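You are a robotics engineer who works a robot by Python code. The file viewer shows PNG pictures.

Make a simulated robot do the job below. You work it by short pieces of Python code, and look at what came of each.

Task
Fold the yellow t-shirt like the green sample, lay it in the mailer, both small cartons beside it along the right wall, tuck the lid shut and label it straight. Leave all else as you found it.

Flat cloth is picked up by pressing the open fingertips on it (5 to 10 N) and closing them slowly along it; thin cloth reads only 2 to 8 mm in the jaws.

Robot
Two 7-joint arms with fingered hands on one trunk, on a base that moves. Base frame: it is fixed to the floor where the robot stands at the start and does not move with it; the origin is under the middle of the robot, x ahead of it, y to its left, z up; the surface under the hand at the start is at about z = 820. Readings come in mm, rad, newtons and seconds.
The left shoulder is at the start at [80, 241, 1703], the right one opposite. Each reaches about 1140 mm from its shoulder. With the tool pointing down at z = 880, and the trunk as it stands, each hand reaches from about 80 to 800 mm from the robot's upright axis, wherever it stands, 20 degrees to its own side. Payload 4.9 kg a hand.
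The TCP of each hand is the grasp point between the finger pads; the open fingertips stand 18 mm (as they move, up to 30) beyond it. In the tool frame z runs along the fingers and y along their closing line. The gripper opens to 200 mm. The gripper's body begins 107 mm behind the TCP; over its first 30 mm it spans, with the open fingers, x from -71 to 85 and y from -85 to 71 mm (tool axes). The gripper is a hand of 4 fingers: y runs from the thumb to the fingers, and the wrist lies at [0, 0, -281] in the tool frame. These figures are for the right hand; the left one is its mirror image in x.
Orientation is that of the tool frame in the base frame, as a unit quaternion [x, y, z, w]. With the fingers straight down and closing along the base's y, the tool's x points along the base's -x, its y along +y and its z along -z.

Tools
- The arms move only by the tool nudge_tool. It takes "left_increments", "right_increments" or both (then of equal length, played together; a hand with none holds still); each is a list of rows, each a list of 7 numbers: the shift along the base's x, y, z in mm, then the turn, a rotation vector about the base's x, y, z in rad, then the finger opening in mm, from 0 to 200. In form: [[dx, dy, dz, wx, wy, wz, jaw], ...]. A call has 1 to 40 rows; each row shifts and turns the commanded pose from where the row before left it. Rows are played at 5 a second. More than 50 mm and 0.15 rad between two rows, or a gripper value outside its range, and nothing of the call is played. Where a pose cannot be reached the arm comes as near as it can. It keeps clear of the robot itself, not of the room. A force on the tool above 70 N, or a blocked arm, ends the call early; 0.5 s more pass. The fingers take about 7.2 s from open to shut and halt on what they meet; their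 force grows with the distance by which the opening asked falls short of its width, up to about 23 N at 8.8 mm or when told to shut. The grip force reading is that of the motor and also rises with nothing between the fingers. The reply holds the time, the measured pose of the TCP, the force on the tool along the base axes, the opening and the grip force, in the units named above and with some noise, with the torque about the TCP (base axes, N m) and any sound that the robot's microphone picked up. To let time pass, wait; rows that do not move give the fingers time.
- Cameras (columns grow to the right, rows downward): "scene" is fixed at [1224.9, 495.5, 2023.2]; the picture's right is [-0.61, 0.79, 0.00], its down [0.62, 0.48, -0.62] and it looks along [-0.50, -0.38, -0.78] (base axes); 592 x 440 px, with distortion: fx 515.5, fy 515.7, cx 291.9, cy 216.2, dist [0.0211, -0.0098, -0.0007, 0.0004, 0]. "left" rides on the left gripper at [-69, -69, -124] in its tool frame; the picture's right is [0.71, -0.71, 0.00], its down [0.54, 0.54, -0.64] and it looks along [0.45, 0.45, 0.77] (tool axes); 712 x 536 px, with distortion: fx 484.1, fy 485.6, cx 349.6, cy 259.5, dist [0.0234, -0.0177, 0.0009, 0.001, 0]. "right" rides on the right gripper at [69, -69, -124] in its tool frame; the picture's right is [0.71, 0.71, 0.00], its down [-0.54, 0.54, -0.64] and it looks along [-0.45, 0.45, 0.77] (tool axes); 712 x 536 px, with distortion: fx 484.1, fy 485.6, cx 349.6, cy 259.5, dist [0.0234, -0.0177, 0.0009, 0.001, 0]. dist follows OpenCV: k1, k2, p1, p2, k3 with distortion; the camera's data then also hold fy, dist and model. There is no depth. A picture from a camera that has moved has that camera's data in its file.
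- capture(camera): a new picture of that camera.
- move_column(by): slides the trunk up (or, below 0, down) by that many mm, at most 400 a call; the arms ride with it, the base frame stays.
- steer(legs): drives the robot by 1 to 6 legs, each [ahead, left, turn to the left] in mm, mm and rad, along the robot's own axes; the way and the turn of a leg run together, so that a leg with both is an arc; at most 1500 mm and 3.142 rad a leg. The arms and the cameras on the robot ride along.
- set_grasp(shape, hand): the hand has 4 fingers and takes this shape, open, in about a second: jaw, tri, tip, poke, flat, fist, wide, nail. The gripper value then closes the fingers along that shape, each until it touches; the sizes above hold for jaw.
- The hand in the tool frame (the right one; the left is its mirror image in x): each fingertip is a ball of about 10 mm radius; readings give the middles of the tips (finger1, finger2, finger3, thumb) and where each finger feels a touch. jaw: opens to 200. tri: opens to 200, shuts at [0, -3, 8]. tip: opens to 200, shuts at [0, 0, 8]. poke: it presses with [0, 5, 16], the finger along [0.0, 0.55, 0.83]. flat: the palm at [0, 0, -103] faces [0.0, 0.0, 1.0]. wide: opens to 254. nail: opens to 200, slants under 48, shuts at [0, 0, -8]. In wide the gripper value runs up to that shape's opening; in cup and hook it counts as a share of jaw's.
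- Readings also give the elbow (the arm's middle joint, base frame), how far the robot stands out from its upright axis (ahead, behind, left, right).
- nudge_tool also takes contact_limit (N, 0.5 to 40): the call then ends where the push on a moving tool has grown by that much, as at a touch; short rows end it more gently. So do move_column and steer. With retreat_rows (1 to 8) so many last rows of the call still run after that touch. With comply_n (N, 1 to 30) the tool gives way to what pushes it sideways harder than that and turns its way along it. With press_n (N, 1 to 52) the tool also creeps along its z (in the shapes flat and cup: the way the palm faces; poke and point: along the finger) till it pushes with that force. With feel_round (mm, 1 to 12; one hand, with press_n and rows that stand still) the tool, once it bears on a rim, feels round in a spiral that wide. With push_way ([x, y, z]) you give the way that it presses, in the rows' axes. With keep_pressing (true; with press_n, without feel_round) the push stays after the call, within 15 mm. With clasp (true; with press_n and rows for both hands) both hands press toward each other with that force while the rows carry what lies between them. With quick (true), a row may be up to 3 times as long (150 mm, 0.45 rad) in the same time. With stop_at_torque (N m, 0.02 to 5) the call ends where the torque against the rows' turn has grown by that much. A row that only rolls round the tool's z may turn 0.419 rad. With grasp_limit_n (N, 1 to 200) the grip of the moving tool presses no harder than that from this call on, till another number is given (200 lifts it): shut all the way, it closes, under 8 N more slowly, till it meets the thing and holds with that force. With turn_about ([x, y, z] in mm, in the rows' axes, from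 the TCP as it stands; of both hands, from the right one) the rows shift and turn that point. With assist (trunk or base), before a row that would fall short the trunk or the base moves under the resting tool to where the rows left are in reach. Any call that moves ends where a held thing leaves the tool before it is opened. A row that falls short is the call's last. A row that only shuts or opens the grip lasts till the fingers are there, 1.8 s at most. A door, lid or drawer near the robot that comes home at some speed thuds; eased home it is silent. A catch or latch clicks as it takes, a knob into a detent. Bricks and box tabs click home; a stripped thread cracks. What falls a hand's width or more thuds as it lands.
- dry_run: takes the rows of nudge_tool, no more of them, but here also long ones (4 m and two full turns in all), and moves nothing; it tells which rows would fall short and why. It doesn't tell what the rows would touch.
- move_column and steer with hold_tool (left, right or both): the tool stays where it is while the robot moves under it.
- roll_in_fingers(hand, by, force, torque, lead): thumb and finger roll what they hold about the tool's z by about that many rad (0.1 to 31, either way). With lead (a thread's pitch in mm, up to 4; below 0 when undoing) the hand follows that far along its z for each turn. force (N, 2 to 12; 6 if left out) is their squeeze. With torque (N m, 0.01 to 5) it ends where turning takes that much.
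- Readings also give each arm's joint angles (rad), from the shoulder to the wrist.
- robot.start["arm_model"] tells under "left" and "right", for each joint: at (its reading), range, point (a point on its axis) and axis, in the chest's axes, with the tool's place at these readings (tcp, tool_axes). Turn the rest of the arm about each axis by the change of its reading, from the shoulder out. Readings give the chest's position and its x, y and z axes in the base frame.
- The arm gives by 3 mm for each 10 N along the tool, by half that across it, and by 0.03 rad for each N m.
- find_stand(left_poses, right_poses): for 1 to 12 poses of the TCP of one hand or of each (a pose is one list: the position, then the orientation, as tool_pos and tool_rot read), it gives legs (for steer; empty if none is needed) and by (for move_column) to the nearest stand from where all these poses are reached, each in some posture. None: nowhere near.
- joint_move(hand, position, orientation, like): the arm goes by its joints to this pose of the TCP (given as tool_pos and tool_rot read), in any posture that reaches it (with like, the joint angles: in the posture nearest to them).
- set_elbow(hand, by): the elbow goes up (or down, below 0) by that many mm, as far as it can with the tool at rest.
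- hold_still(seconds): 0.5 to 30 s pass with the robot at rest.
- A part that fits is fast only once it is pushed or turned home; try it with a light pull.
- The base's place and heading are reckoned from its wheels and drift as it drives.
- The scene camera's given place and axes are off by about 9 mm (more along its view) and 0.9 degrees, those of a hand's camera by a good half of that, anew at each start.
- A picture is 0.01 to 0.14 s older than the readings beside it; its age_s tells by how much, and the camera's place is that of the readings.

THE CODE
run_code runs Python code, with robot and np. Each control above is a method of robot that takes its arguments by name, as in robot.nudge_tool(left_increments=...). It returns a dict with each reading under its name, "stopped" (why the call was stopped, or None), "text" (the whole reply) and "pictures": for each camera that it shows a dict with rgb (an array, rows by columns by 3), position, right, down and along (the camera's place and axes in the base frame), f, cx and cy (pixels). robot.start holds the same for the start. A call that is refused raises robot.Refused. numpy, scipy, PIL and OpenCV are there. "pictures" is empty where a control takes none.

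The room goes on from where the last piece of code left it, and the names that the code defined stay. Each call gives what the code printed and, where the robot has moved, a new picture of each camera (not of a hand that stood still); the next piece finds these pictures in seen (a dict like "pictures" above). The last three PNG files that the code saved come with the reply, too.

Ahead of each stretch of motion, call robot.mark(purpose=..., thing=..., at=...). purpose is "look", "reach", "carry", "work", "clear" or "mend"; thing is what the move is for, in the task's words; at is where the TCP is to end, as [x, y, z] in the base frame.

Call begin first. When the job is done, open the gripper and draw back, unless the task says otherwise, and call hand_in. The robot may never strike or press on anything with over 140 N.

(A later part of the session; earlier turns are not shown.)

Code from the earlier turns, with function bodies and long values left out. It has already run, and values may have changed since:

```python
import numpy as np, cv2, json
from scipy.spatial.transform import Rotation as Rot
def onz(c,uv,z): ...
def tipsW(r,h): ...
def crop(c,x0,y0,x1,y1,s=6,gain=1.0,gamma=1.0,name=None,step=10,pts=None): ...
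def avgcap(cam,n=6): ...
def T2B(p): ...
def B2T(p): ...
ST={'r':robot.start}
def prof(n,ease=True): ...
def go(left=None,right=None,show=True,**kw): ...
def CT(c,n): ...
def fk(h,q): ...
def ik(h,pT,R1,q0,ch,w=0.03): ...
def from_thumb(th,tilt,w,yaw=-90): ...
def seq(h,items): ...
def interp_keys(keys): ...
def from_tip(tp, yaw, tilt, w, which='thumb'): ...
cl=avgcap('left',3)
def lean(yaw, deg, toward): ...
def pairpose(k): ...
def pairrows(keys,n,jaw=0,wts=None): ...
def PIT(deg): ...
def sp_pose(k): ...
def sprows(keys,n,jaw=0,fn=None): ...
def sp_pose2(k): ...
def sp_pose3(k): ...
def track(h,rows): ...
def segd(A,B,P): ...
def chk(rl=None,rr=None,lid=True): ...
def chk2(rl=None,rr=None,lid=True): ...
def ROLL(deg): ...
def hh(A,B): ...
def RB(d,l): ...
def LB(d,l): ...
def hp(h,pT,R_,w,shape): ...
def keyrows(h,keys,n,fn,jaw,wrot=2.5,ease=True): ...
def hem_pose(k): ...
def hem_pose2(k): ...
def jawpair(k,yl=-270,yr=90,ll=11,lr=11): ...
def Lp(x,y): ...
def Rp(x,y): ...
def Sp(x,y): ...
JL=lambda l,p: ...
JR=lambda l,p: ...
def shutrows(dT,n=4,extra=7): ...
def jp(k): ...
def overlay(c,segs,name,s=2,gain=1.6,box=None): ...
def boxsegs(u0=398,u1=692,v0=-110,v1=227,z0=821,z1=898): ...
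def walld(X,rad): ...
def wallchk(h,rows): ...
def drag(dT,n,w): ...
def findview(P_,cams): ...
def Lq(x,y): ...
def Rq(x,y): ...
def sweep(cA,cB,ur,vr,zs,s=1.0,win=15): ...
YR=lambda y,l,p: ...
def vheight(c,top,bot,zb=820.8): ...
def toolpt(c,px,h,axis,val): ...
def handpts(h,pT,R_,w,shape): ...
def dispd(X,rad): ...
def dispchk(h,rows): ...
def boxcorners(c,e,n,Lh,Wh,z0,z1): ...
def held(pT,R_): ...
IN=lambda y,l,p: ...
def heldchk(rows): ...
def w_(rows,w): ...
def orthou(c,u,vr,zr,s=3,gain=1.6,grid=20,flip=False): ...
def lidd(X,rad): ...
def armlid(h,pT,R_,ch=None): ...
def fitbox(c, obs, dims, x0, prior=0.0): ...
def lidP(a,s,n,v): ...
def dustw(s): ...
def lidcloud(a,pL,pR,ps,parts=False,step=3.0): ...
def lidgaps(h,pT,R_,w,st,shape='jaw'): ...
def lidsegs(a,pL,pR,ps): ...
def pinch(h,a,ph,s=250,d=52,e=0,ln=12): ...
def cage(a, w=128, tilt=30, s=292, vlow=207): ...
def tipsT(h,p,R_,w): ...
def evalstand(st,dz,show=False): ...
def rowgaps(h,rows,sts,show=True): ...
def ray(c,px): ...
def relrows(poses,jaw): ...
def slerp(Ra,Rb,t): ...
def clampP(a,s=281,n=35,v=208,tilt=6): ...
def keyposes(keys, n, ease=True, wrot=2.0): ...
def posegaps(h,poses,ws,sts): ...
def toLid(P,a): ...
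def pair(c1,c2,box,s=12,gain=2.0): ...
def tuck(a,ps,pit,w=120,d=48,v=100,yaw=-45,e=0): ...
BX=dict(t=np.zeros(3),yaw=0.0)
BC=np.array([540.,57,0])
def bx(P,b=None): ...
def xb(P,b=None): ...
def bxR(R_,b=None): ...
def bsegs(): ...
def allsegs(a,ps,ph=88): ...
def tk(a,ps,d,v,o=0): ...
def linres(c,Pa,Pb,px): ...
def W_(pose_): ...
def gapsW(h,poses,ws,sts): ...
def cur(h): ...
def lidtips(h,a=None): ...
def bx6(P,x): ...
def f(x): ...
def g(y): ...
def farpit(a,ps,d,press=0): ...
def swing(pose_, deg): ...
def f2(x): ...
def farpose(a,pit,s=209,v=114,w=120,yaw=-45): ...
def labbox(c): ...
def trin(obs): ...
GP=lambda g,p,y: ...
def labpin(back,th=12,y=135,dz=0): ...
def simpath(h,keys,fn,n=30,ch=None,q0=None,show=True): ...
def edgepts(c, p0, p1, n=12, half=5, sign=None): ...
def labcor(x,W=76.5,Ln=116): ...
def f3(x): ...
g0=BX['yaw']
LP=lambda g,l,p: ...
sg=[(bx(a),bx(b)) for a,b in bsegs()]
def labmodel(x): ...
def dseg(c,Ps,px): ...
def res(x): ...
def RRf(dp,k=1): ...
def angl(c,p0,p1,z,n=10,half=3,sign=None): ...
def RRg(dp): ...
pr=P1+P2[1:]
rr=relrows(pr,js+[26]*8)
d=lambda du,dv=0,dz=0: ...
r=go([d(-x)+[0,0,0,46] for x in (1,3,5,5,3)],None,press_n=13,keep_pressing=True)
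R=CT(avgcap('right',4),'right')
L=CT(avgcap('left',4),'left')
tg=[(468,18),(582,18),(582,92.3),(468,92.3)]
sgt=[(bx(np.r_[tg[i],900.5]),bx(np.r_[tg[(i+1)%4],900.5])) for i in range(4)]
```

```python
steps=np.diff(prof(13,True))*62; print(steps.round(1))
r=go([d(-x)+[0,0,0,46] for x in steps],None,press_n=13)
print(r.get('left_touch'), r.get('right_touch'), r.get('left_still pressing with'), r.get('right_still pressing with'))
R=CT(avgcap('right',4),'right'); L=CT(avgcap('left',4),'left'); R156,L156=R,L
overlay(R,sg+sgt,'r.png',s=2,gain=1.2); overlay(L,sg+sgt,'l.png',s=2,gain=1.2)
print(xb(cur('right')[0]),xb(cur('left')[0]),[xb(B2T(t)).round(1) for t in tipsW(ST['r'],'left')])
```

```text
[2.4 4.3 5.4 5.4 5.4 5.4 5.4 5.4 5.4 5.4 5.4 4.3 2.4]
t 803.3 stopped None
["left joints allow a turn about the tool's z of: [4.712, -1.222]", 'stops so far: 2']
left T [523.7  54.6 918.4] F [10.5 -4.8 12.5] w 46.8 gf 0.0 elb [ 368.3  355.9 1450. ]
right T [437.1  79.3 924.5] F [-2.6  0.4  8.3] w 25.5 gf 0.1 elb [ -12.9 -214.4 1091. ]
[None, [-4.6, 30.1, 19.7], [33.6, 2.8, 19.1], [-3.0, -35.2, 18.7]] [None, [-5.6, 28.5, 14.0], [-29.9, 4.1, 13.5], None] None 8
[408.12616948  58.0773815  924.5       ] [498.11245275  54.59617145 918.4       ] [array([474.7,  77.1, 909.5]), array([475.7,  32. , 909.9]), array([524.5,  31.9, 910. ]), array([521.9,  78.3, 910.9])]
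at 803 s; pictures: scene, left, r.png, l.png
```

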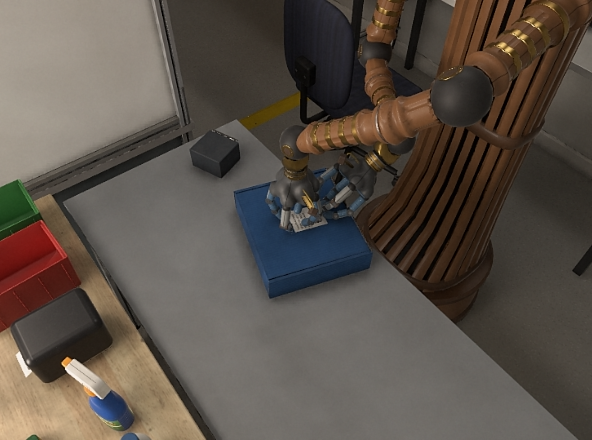

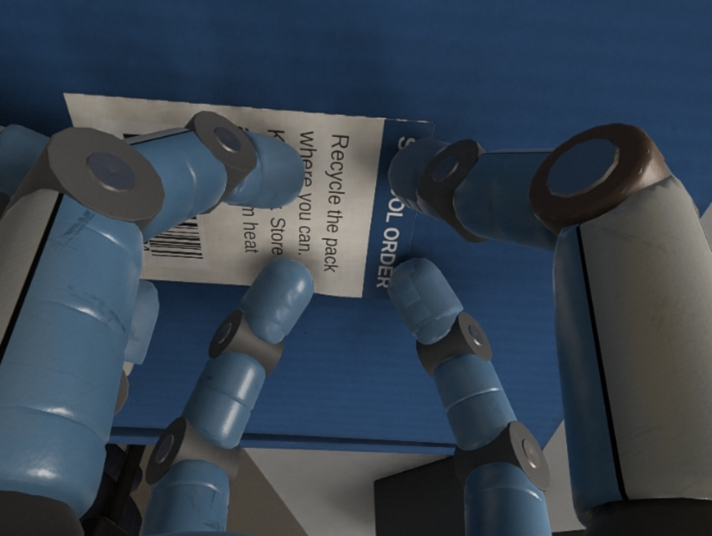

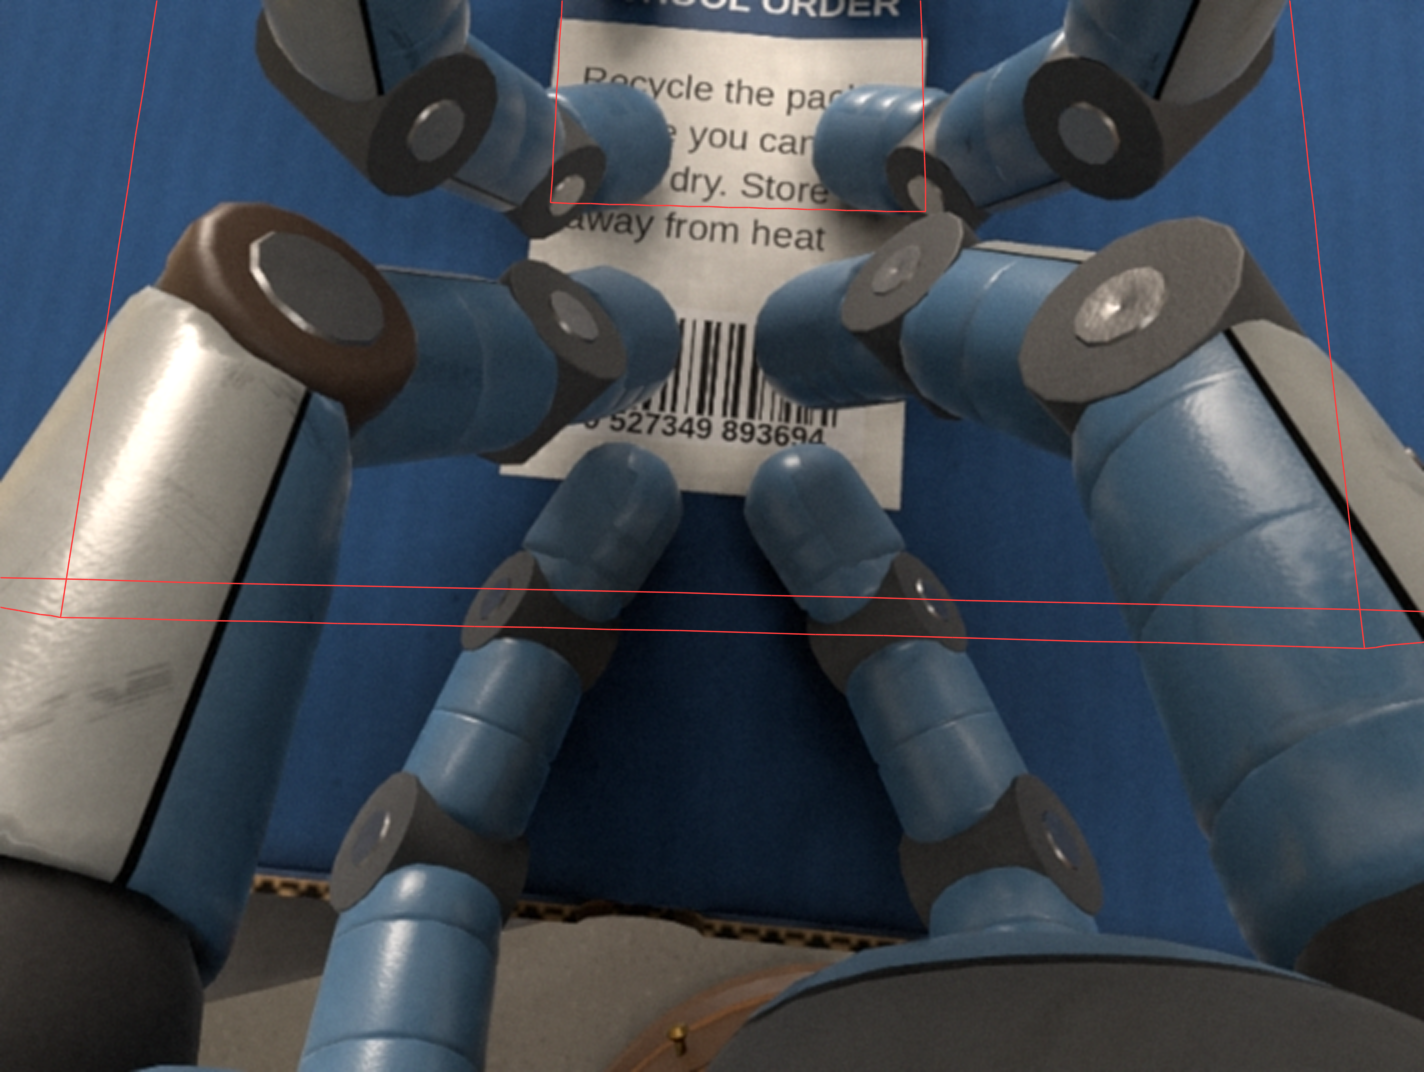

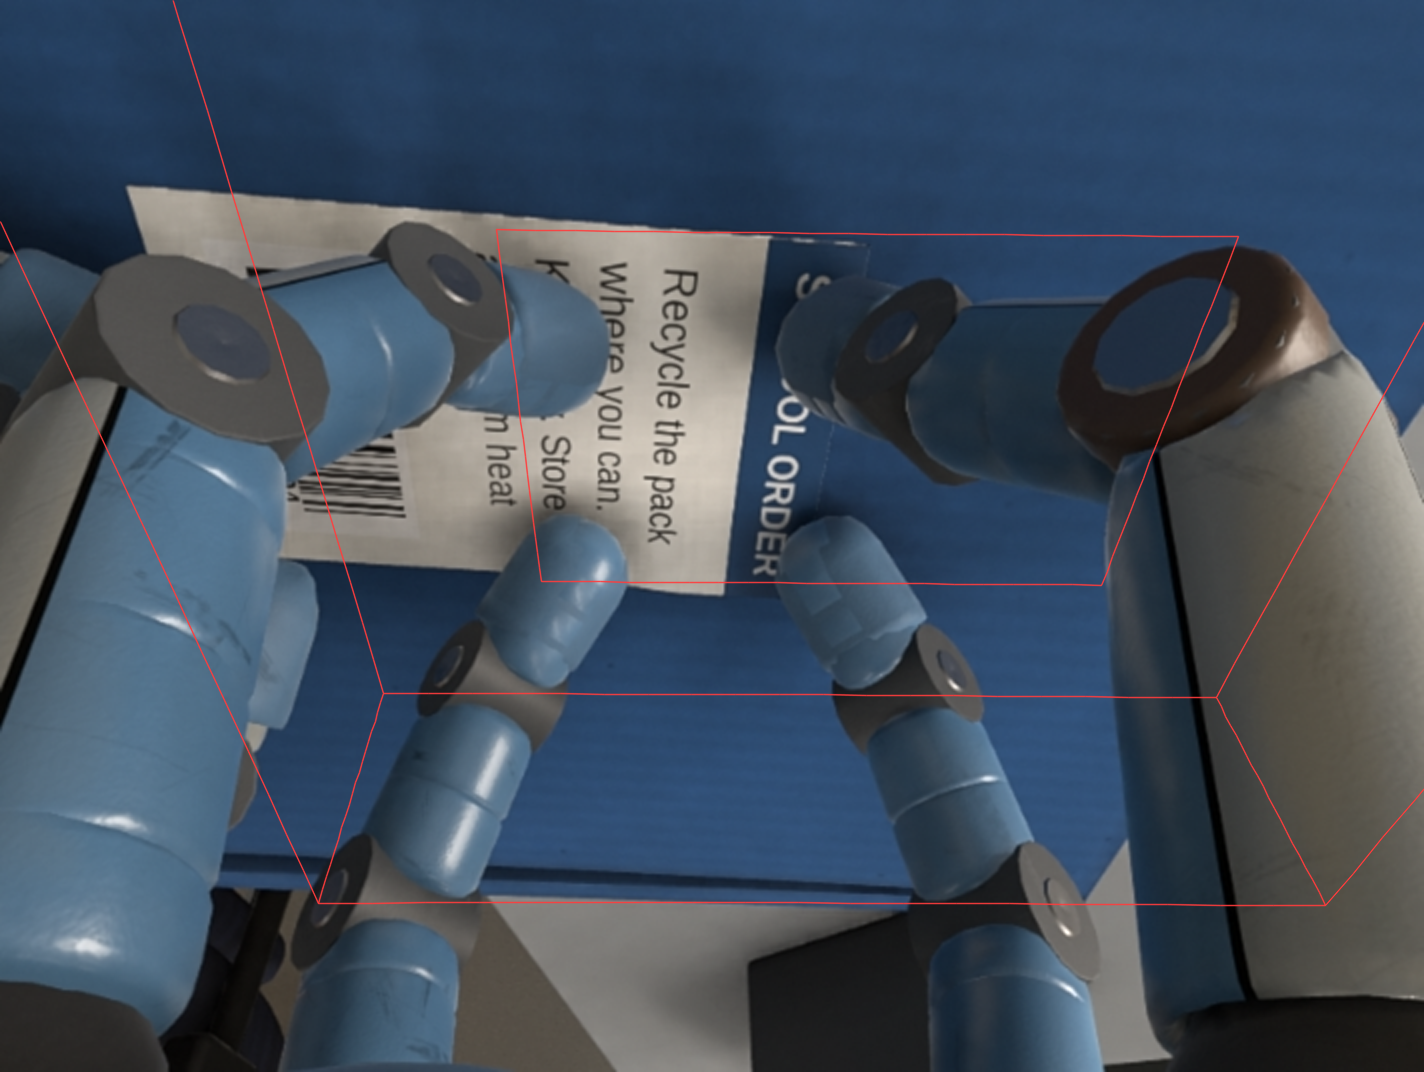

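```python
S=CT(avgcap('scene',4),'scene'); S156=S
print('L label left edge',angl(L,(72,93.5),(185,102.3),900.5),angl(L,(225,105),(378,118),900.5))
print('L header',angl(L,(384,124),(362.5,292),900.5))
print('L right gap',angl(L,(245,437),(450,445.5),899,half=4,sign=1))
print('R header',angl(R,(285,10),(458,19.5),900.5),'right',angl(R,(452.5,205),(450.3,250),900),'near', angl(R,(342,245),(372,247.5),900))
print('R lid front',angl(R,(130,436.5),(160,439),899),angl(R,(355,461),(430,468),899))
print(xb(onz(L,[(63.5,93),(434,122)],900.5)).round(1), xb(onz(R,[(250,236.5),(450,254.3)],900)).round(1))
BX1=dict(BX); print(BC)
crop(S,200,150,400,320,s=6,name='s.png',gain=1.3)
```

```text
L label left edge (np.float64(-3.95), array([433.3,  97.1]), np.float64(0.04)) (np.float64(-4.01), array([484.6,  93.5]), np.float64(0.09))
L header (np.float64(-3.6), array([507.6,  56.5]), np.float64(0.06))
L right gap (np.float64(-3.8), array([ 501. , -103.1]), np.float64(0.16))
R header (np.float64(-2.31), array([507.3,  54.6]), np.float64(0.47)) right (np.float64(-3.64), array([418.2,  23.5]), np.float64(0.03)) near (np.float64(-3.67), array([410.1,  58.6]), np.float64(0.04))
R lid front (np.float64(-1.21), array([340.8, 130.3]), np.float64(0.48)) (np.float64(-3.19), array([334.3,  45. ]), np.float64(0.36))
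[[414.5  98.2 900.5]
 [525.4  90.5 900.5]] [[412.8  98.7 900. ]
 [407.8  23.9 900. ]]
[540.  57.   0.]
at 803 s; pictures: s.png
```

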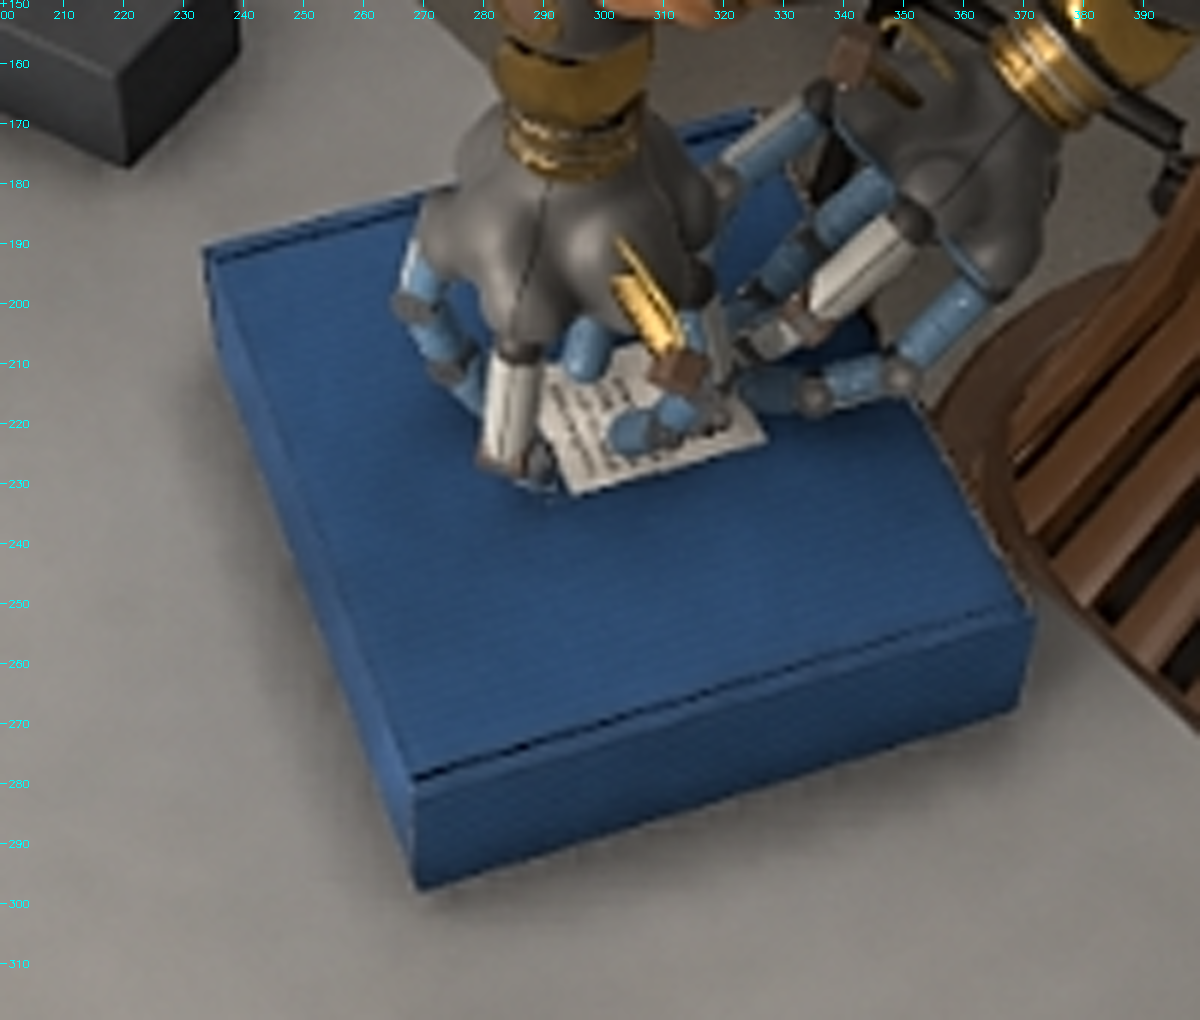

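```python
lc=bx([466.5,57.5,0]); BX=dict(t=np.zeros(3),yaw=g0-3.85); BX['t']=lc-bx([525,55.2,0]); print(BX)
sg=[(bx(a),bx(b)) for a,b in bsegs()]; sgt=[(bx(np.r_[tg[i],900.5]),bx(np.r_[tg[(i+1)%4],900.5])) for i in range(4)]
overlay(S,sg+sgt,'s.png',s=4,gain=1.2,box=(180,120,420,330))
pR,RR1=cur('right'); pL,RL=cur('left'); print(xb(pR),xb(pL))
n=16
kr=[(pR,RR1),(pR+[-6,0,22],RR1),(np.array([395,50,1000.]),GP(-3,58,135)),(np.array([365,-30,1060.]),GP(14,68,135))]
pr=keyposes(kr,n); rr=relrows(pr,list(np.r_[26,26,26,np.minimum(26+5.5*np.arange(1,n-2),100)]))
RzL=Rot.from_euler('z',13,degrees=True)
pl=[(pL,RL)]*4+keyposes([(pL,RL),(pL+[58,-4,0],RzL*RL)],n-4); pl=pl[:n+1]; rl=relrows(pl,46)
print(len(rl),len(rr)); print(chk2(rl,rr,lid=False)); print(robot.dry_run(left_increments=rl,right_increments=rr)['text'])
```

```text
{'t': array([-31.48024302,   5.10238511,   0.        ]), 'yaw': np.float64(-17.553737380183257)}
[466.71913636  51.85658976 924.5       ] [556.73608793  54.42533081 918.4       ]
16 16
left n 16 elbow v 327 354 end [ 365.  327. 1428.] lid 114 err 0.0 step 6 0.022
right n 16 elbow v -488 -213 end [  92. -488. 1264.] lid 395 err 21.9 step 15 0.05
right hand would fall short: row 15, 16 (row 15: joint 3 at its end (1 is at the shoulder); short by 4.0 mm and 0.017 rad; another posture of the arm reaches the last pose; with assist the robot looks for a place from which the rows are in reach)
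left fingertips at the last pose, as now bent (base frame): [[555.0, -58.0, 904.0], [544.0, -102.0, 903.0], [591.0, -116.0, 902.0], [600.0, -69.0, 903.0]]
right fingertips at the last pose, as now bent (base frame): [[361.0, -134.0, 1069.0], [350.0, -135.0, 1040.0], [350.0, -103.0, 1040.0], [361.0, -103.0, 1068.0]]
hand-hand 14 at 0 hand-lid {'left': 50, 'right': 227} lowest {'left': 900, 'right': 903}
False
right hand would fall short: row 15, 16 (row 15: joint 3 at its end (1 is at the shoulder); short by 4.0 mm and 0.017 rad; another posture of the arm reaches the last pose; with assist the robot looks for a place from which the rows are in reach)
left fingertips at the last pose, as now bent (base frame): [[555.0, -58.0, 904.0], [544.0, -102.0, 903.0], [591.0, -116.0, 902.0], [600.0, -69.0, 903.0]]
right fingertips at the last pose, as now bent (base frame): [[361.0, -134.0, 1069.0], [350.0, -135.0, 1040.0], [350.0, -103.0, 1040.0], [361.0, -103.0, 1068.0]]
at 803 s; pictures: scene, s.png
```

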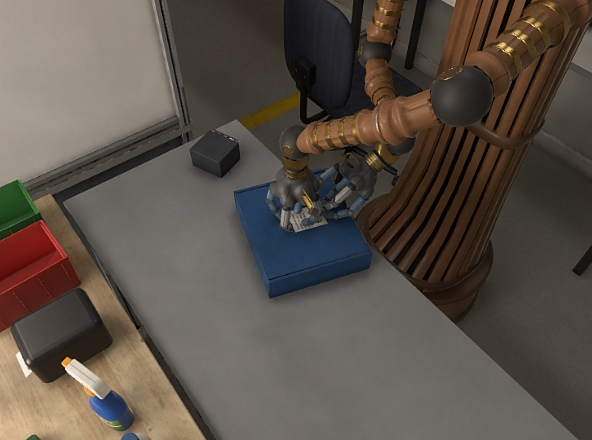

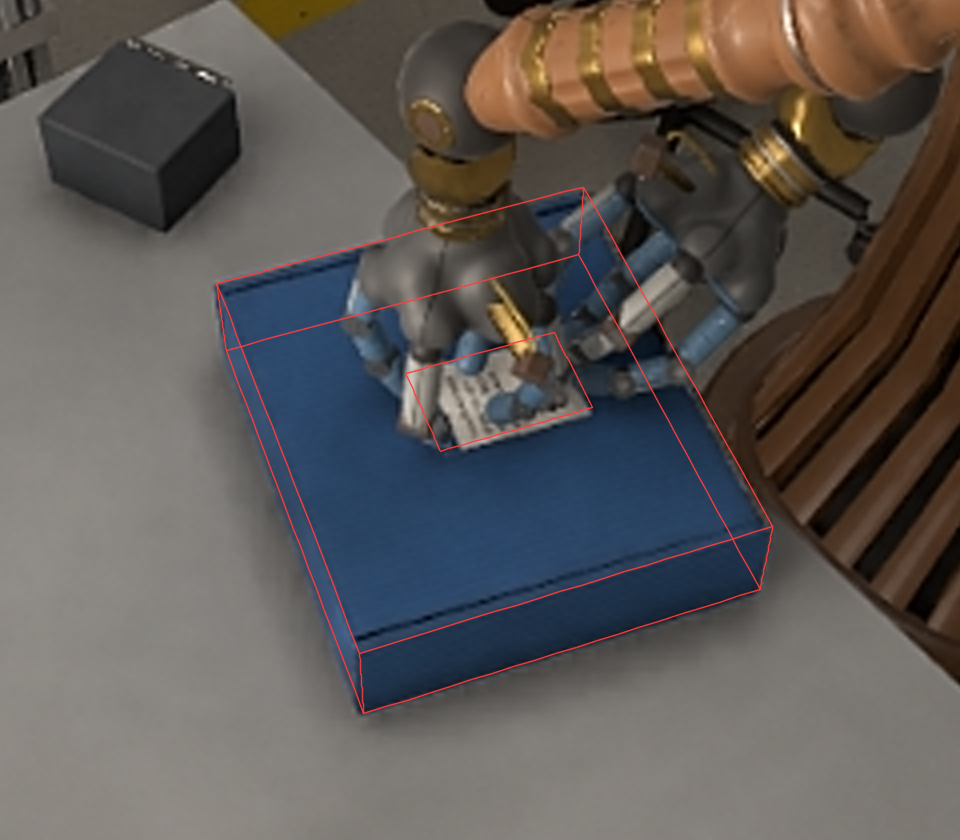

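```python
for end,Re in [((385,0,1010),GP(-2,60,135)),((390,-40,1010),GP(0,58,135)),((380,20,1000),GP(-5,60,135))]:
    end=np.array(end,float)
    kr=[(pR,RR1),(pR+[-6,0,22],RR1),((pR+end)/2+[0,8,16],slerp(RR1,Re,.5)),(end,Re)]
    pr=keyposes(kr,n); rr=relrows(pr,list(np.r_[26,26,26,np.minimum(26+5.5*np.arange(1,n-2),100)]))
    print(end,chk2(rl,rr,lid=False)); print(robot.dry_run(left_increments=rl,right_increments=rr)['text'][:200])
```

```text
left n 16 elbow v 327 354 end [ 365.  327. 1428.] lid 114 err 0.0 step 6 0.022
right n 16 elbow v -388 -213 end [  19. -388. 1153.] lid 394 err 0.0 step 10 0.027
hand-hand 14 at 0 hand-lid {'left': 50, 'right': 226} lowest {'left': 900, 'right': 901}
[ 385.    0. 1010.] True
every row is in reach
left fingertips at the last pose, as now bent (base frame): [[555.0, -58.0, 904.0], [544.0, -102.0, 903.0], [591.0, -116.0, 902.0], [600.0, -69.0, 903.0]]
right fingertips at the
left n 16 elbow v 327 354 end [ 365.  327. 1428.] lid 114 err 0.0 step 6 0.022
right n 16 elbow v -430 -213 end [  11. -430. 1178.] lid 395 err 0.0 step 13 0.028
hand-hand 14 at 0 hand-lid {'left': 50, 'right': 227} lowest {'left': 900, 'right': 902}
[ 390.  -40. 1010.] True
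every row is in reach
left fingertips at the last pose, as now bent (base frame): [[555.0, -58.0, 904.0], [544.0, -102.0, 903.0], [591.0, -116.0, 902.0], [600.0, -69.0, 903.0]]
right fingertips at the
left n 16 elbow v 327 354 end [ 365.  327. 1428.] lid 114 err 0.0 step 6 0.022
right n 16 elbow v -356 -212 end [  19. -356. 1136.] lid 394 err 0.0 step 9 0.023
hand-hand 13 at 0 hand-lid {'left': 50, 'right': 226} lowest {'left': 900, 'right': 901}
[ 380.   20. 1000.] True
every row is in reach
left fingertips at the last pose, as now bent (base frame): [[555.0, -58.0, 904.0], [544.0, -102.0, 903.0], [591.0, -116.0, 902.0], [600.0, -69.0, 903.0]]
right fingertips at the
at 803 s; pictures: scene
```

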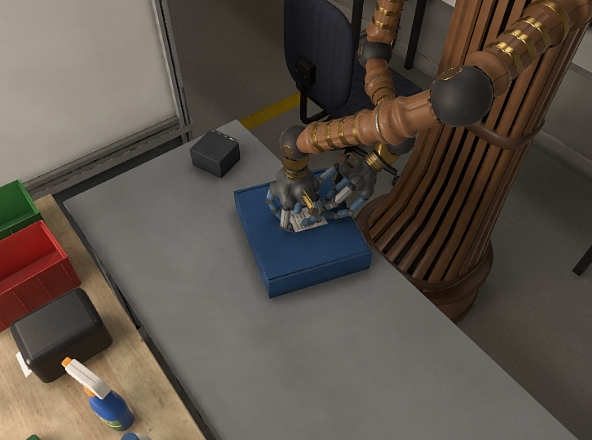

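```python
end=np.array([385,0,1010.]); Re=GP(-2,60,135)
kr=[(pR,RR1),(pR+[-6,0,22],RR1),((pR+end)/2+[0,8,16],slerp(RR1,Re,.5)),(end,Re)]
pr=keyposes(kr,n); rr=relrows(pr,list(np.r_[26,26,26,np.minimum(26+5.5*np.arange(1,n-2),100)]))
pl=keyposes([(pL,RL),(pL+[9,0,0],RL),(pL+[58,-4,0],RzL*RL)],n); rl=relrows(pl,46)
assert chk2(rl,rr,lid=False)
robot.mark(purpose='mend',thing='mailer',at=[float(x) for x in T2B(pL+[52,-4,0])])
r=go(rl,rr)
print(r.get('left_touch'))
R=CT(avgcap('right',4),'right'); L=CT(avgcap('left',4),'left'); S=CT(avgcap('scene',4),'scene'); R157,L157,S157=R,L,S
```

```text
left n 16 elbow v 327 354 end [ 366.  327. 1428.] lid 114 err 0.0 step 4 0.03
right n 16 elbow v -388 -213 end [  19. -388. 1153.] lid 394 err 0.0 step 10 0.027
hand-hand 16 at 0 hand-lid {'left': 50, 'right': 226} lowest {'left': 900, 'right': 901}
t 807.0 stopped None
["left joints allow a turn about the tool's z of: [4.712, -1.222]", "right joints allow a turn about the tool's z of: [5.585, -1.571]", 'stops so far: 2']
left T [573.9  52.3 918.4] F [-7.1  0.3 16.2] w 46.3 gf 0.0 elb [ 366.   327.5 1432. ]
right T [ 386.4   -2.7 1007.7] F [-1.7 -2.3 -2.3] w 96.7 gf 0.0 elb [  59.  -396.4 1170. ]
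[None, [2.3, 33.8, 16.5], [31.7, -0.2, 19.8], [1.4, -35.8, 18.3]]
at 807 s; pictures: scene, right, left
```

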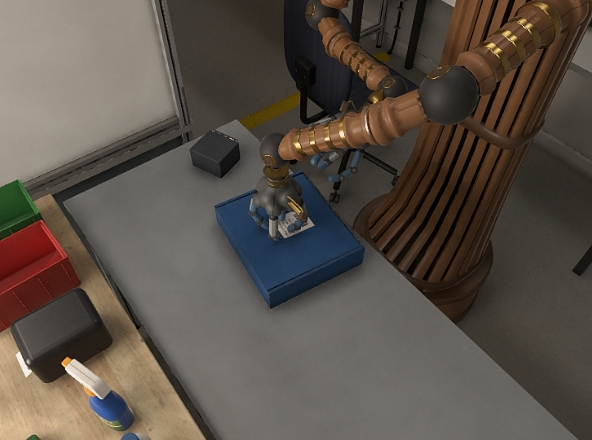

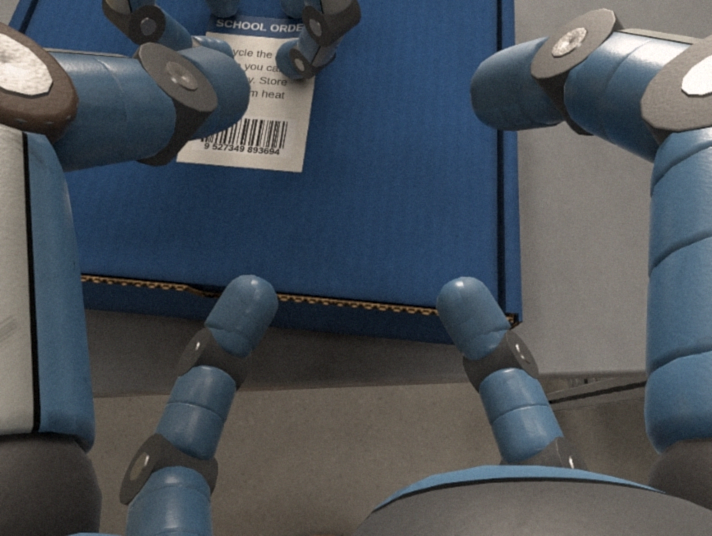

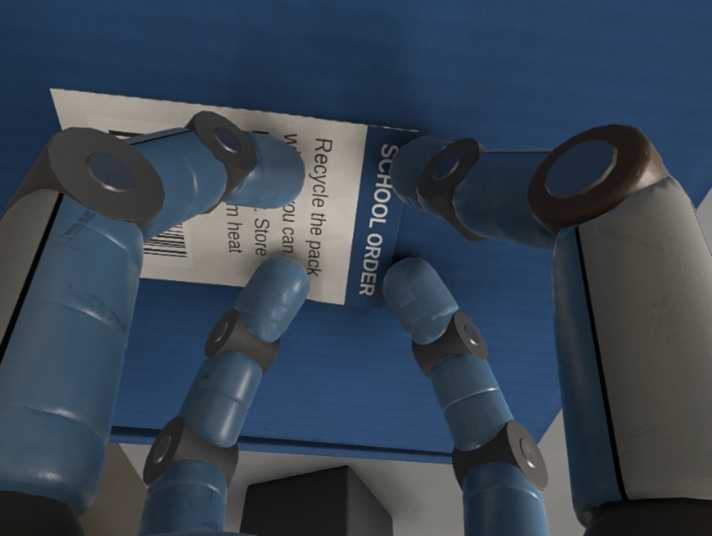

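```python
print('L label left edge',angl(L,(60,89.5),(185,103.5),900.5),angl(L,(235,109.3),(360,123.5),900.5))
print('L header',angl(L,(367,130),(345,300),900.5))
print('L right gap',angl(L,(245,442.5),(445,457.5),899,half=4,sign=1))
print('R near',angl(R,(184,162.5),(296,171.5),900),'right',angl(R,(312,85),(302.7,165),900))
print('R lid front',angl(R,(290,294.5),(430,308.5),899),'R right gap',angl(R,(501,140),(506,280),899,sign=1))
cl=onz(L,[(50,88.5),(418,130)],900.5); cr=onz(R,[(176.5,162),(302,172)],900); print(cl,cr)
```

```text
L label left edge (np.float64(9.8), array([528.8,  90.3]), np.float64(0.04)) (np.float64(9.03), array([580.8,  99.1]), np.float64(0.07))
L header (np.float64(10.32), array([608.7,  67. ]), np.float64(0.04))
L right gap (np.float64(10.09), array([648.7, -86.7]), np.float64(0.18))
R near (np.float64(10.19), array([511.1,  47.9]), np.float64(0.06)) right (np.float64(10.2), array([550.2,  17.6]), np.float64(0.09))
code309:7: RuntimeWarning: invalid value encountered in scalar divide
  gr=np.gradient(pr_); gr=np.abs(gr) if sign is None else gr*sign; i=int(np.argmax(gr)); lo,hi=max(0,i-4),min(len(ts),i+5); w=np.maximum(gr[lo:hi],0); out.append(P+nn*(ts[lo:hi]@w/w.sum()))
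Traceback (most recent call last):
  File "code332", line 5, in <module>
    print('R lid front',angl(R,(290,294.5),(430,308.5),899),'R right gap',angl(R,(501,140),(506,280),899,sign=1))
                                                                          ~~~~^^^^^^^^^^^^^^^^^^^^^^^^^^^^^^^^^^
  File "code320", line 2, in angl
    e=edgepts(c,p0,p1,n=n,half=half,sign=sign); P_=xb(onz(c,e,z)); m=P_[:,:2].mean(0); u_,s_,vt=np.linalg.svd(P_[:,:2]-m); d=vt[0]
                                                                                                ~~~~~~~~~~~~~^^^^^^^^^^^^
numpy.linalg.LinAlgError: SVD did not converge
at 807 s; pictures: none, as the robot has not moved
```

```python
cl=onz(L,[(50,88.5),(418,130)],900.5); cr=onz(R,[(176.5,162),(302,172)],900); print(cl,cr)
print('R lid front',angl(R,(290,294.5),(430,308.5),899))
BX2=dict(BX); yw=BX['yaw']+10.15; BX=dict(t=np.zeros(3),yaw=yw)
nm=cr.mean(0); nm[2]=0; BX['t']=nm-bx([467.5,55.2,0]); print(BX, xb(cl), xb(cr)); g1=yw
sg=[(bx(a),bx(b)) for a,b in bsegs()]; sgt=[(bx(np.r_[tg[i],900.5]),bx(np.r_[tg[(i+1)%4],900.5])) for i in range(4)]
overlay(R,sg+sgt,'r.png',s=2,gain=1.3); overlay(L,sg+sgt,'l.png',s=2,gain=1.2)
pR,RR1=cur('right'); pL,RL=cur('left'); print(xb(pL),[xb(B2T(t)).round(1) for t in tipsW(ST['r'],'left')])
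Re=GP(g1,45,135); n=14
kr=[(pR,RR1),(bx([350,35,940]),GP(g1,52,135)),(bx([350,54,885]),Re),(bx([358,55,870]),Re)]
pr=keyposes(kr,n); rr=relrows(pr,list(np.maximum(97-5.5*np.arange(1,n+1),46)))
print(chk2(None,rr,lid=False)); print(robot.dry_run(right_increments=rr)['text'][:300])
for (p_,R_),row in zip(pr[1:],rr):
    X,rad=handpts('right',p_,R_,row[6],'jaw'); Xb=xb(X); dd=np.hypot(np.maximum(391.5-Xb[:,0],0),np.maximum(Xb[:,2]-900,0))-rad; print(xb(p_).round(),row[6],dd.min().round(1),(X[:,2]-rad).min().round())
```

```text
[[486.8  99.8 900.5]
 [597.5  84.5 900.5]] [[482.6  99.9 900. ]
 [473.3  25.3 900. ]]
R lid front (np.float64(9.81), array([450.7, -42.1]), np.float64(0.09))
{'t': array([10.07749854, -1.95737752,  0.        ]), 'yaw': np.float64(-7.403737380183257)} [[471.4826129   93.23026814 900.5       ]
 [583.23124265  92.32266121 900.5       ]] [[467.30474329  92.78822122 900.        ]
 [467.69525671  17.61177878 900.        ]]
[563.97730264  57.3500177  918.4       ] [array([538.4,  77.7, 910.3]), array([542.1,  32.8, 910.5]), array([589.8,  36.1, 909.5]), array([585.2,  84.3, 910.5])]
right n 14 elbow v -390 -283 end [  24. -283. 1110.] lid 447 err 0.0 step 15 0.037
hand-hand 94 at 0 hand-lid {'left': 55, 'right': 270} lowest {'left': 900, 'right': 838}
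True
every row is in reach
right fingertips at the last pose, as now bent (base frame): [[395.0, -64.0, 892.0], [340.0, -43.0, 834.0], [370.0, 33.0, 834.0], [424.0, 12.0, 892.0]]
[ 382.  -17. 1004.] 91.5 59.1 955.0
[375.  -9. 997.] 86.0 56.7 950.0
[368.   0. 988.] 80.5 53.7 943.0
[362.   9. 979.] 75.0 51.3 935.0
[357.  17. 969.] 69.5 49.2 928.0
[353.  24. 959.] 64.0 47.1 919.0
[351.  31. 948.] 58.5 45.0 911.0
[350.  37. 937.] 53.0 42.8 902.0
[349.  43. 925.] 47.5 32.9 891.0
[349.  48. 911.] 46.0 21.3 879.0
[349.  52. 898.] 46.0 12.4 866.0
[350.  54. 885.] 46.0 9.4 853.0
[354.  55. 875.] 46.0 5.1 843.0
[358.  55. 870.] 46.0 1.3 838.0
at 807 s; pictures: scene, r.png, l.png
```

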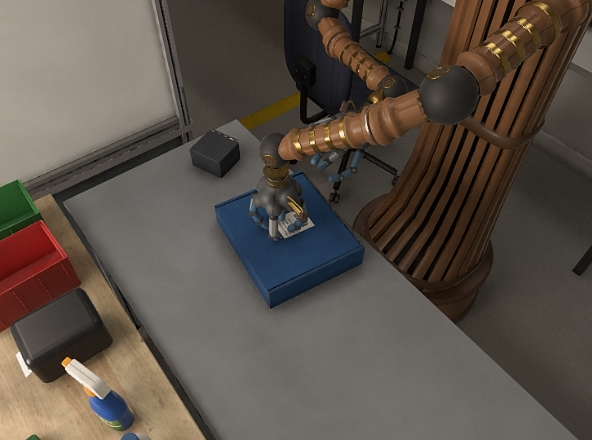

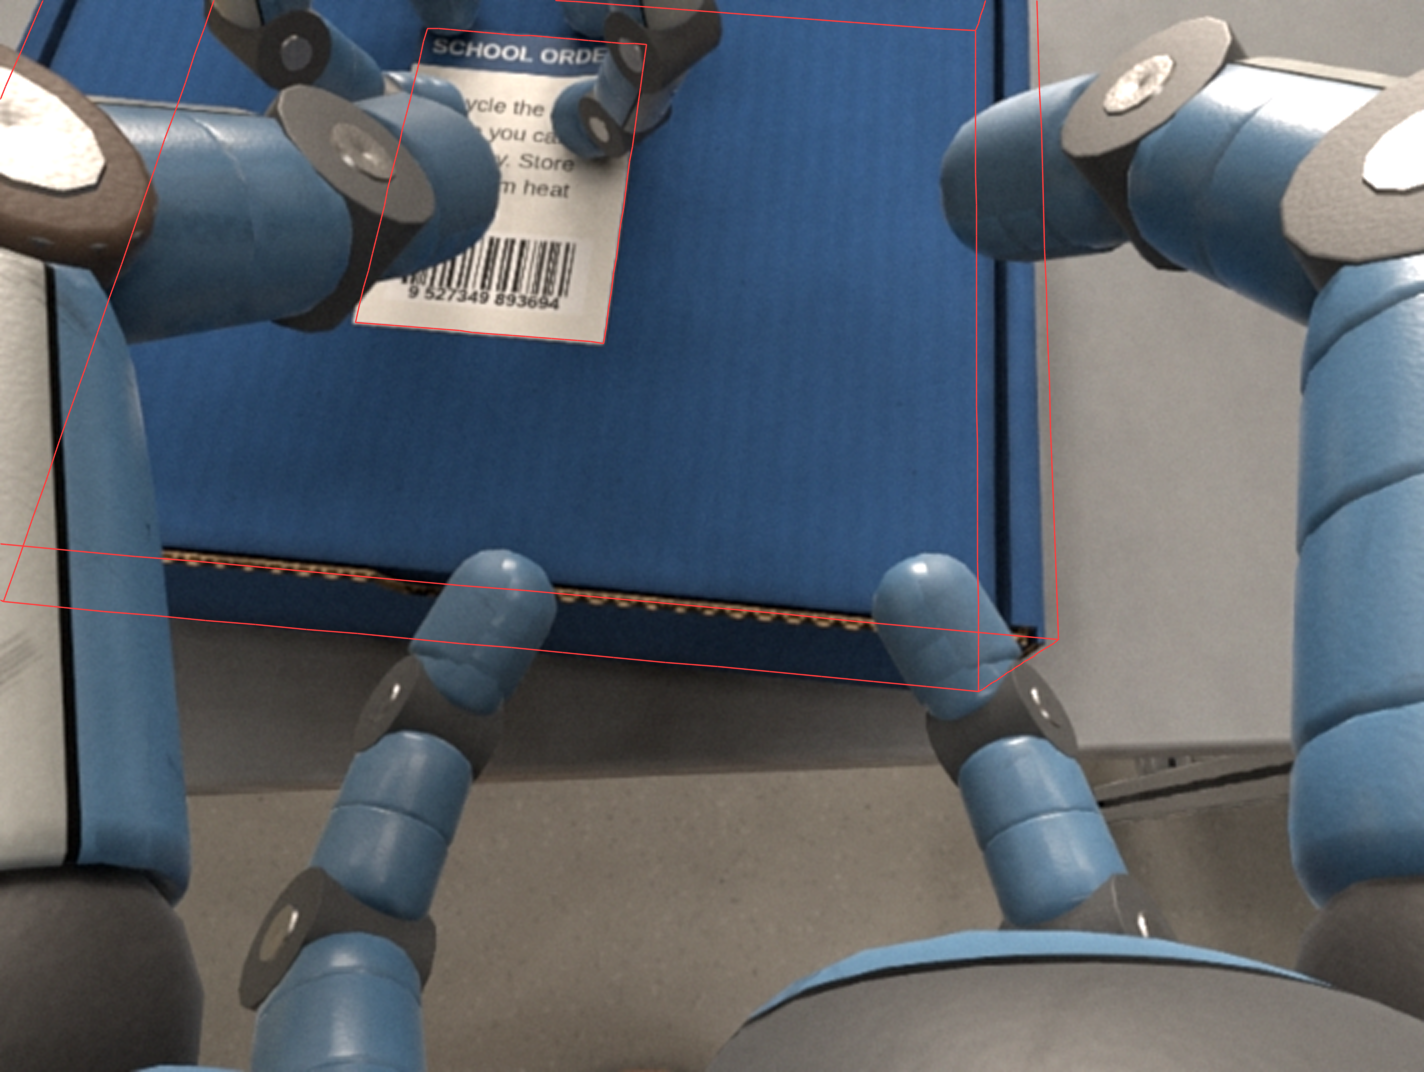

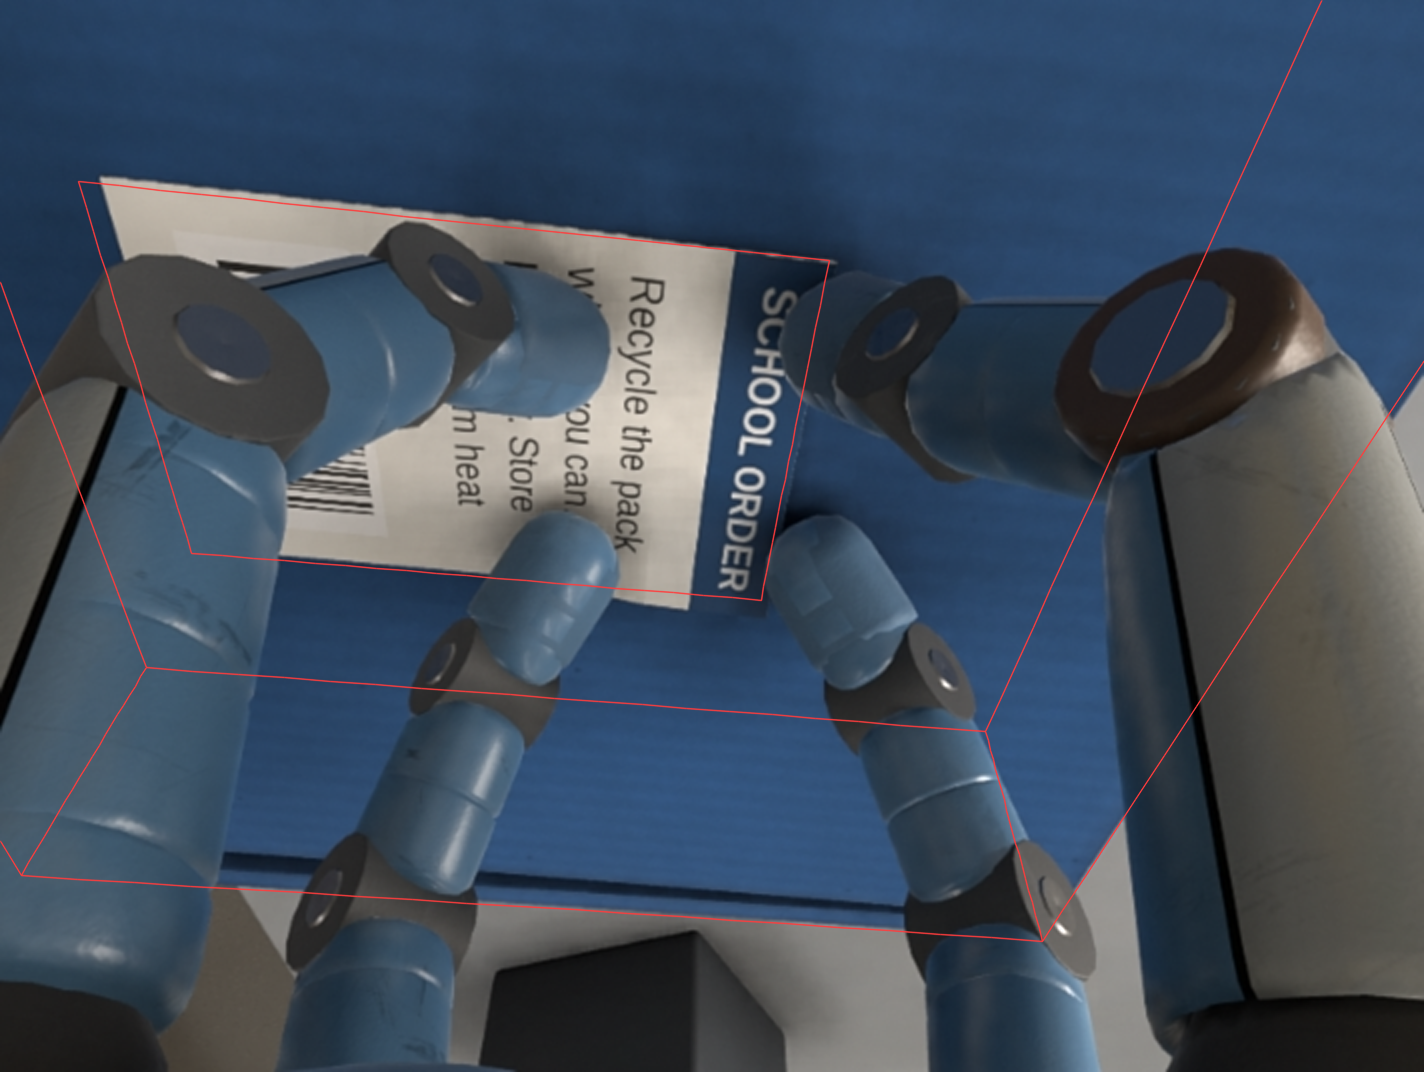

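```python
Rl0=Rot.from_euler('z',13,degrees=True)*LP(g0,0,0)   # commanded turn so far
pc=pL+np.r_[3.5,0,-7]                                   # commanded place, about
kl=[(pc,Rl0),(pL+[0,0,9],Rl0),(bx([557,55.5,934]),LP(g1+1,0,0)),(bx([553.5,55,929]),LP(g1,0,0))]
pl=keyposes(kl,n,wrot=1.0); rl=relrows(pl,46)
print(chk2(rl,rr,lid=False)); print(np.array(rl)[:,:3].round(1).tolist())
robot.mark(purpose='reach',thing='label',at=[float(x) for x in T2B(pl[-1][0])])
r=go(rl,rr)
R=CT(avgcap('right',4),'right'); L=CT(avgcap('left',4),'left'); S=CT(avgcap('scene',4),'scene'); R158,L158,S158=R,L,S
overlay(R,sg+sgt,'r.png',s=2,gain=1.3); overlay(L,sg+sgt,'l.png',s=2,gain=1.2)
print(xb(cur('right')[0]),xb(cur('left')[0]),[xb(B2T(t)).round(1) for t in tipsW(ST['r'],'left')],[xb(B2T(t)).round(1) for t in tipsW(ST['r'],'right')])
```

```text
left n 14 elbow v 324 336 end [ 367.  336. 1446.] lid 117 err 0.0 step 3 0.032
right n 14 elbow v -390 -283 end [  24. -283. 1110.] lid 447 err 0.0 step 15 0.037
hand-hand 94 at 0 hand-lid {'left': 55, 'right': 270} lowest {'left': 902, 'right': 838}
True
[[-0.0, 0.0, 1.5], [-0.2, 0.0, 2.5], [-0.4, 0.1, 2.9], [-0.6, 0.1, 2.7], [-0.7, 0.2, 2.5], [-0.8, 0.2, 2.3], [-0.9, 0.2, 2.0], [-1.4, 0.2, 2.1], [-1.9, 0.1, 2.0], [-2.0, 0.2, 1.5], [-1.8, 0.3, 0.6], [-1.5, 0.4, -1.2], [-1.2, 0.3, -2.2], [-0.7, 0.2, -1.5]]
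t 810.4 stopped None
["left joints allow a turn about the tool's z of: [4.712, -1.222]", "right joints allow a turn about the tool's z of: [5.585, -1.745]", 'stops so far: 2']
left T [562.6  53.  929.9] F [ 3.6 -0.8 -2. ] w 46.0 gf 0.0 elb [ 368.5  338.4 1446. ]
right T [367.3  78.4 869.5] F [-6.4 -1.4  0.8] w 45.2 gf 0.0 elb [  32.5 -285.5 1113. ]
[355.73652325  56.60988132 869.5       ] [552.68131126  56.58806044 929.9       ] [array([529.3,  79.3, 921.8]), array([529.2,  34.5, 921.8]), array([581.2,  31.2, 919.8]), array([575.7,  80.4, 922.2])] [array([376.3,  34. , 879.4]), array([345.1,  33.4, 848.1]), array([345.1,  79.4, 847.4]), array([377.4,  80.4, 880.7])]
at 810 s; pictures: scene, right, left, r.png, l.png
```

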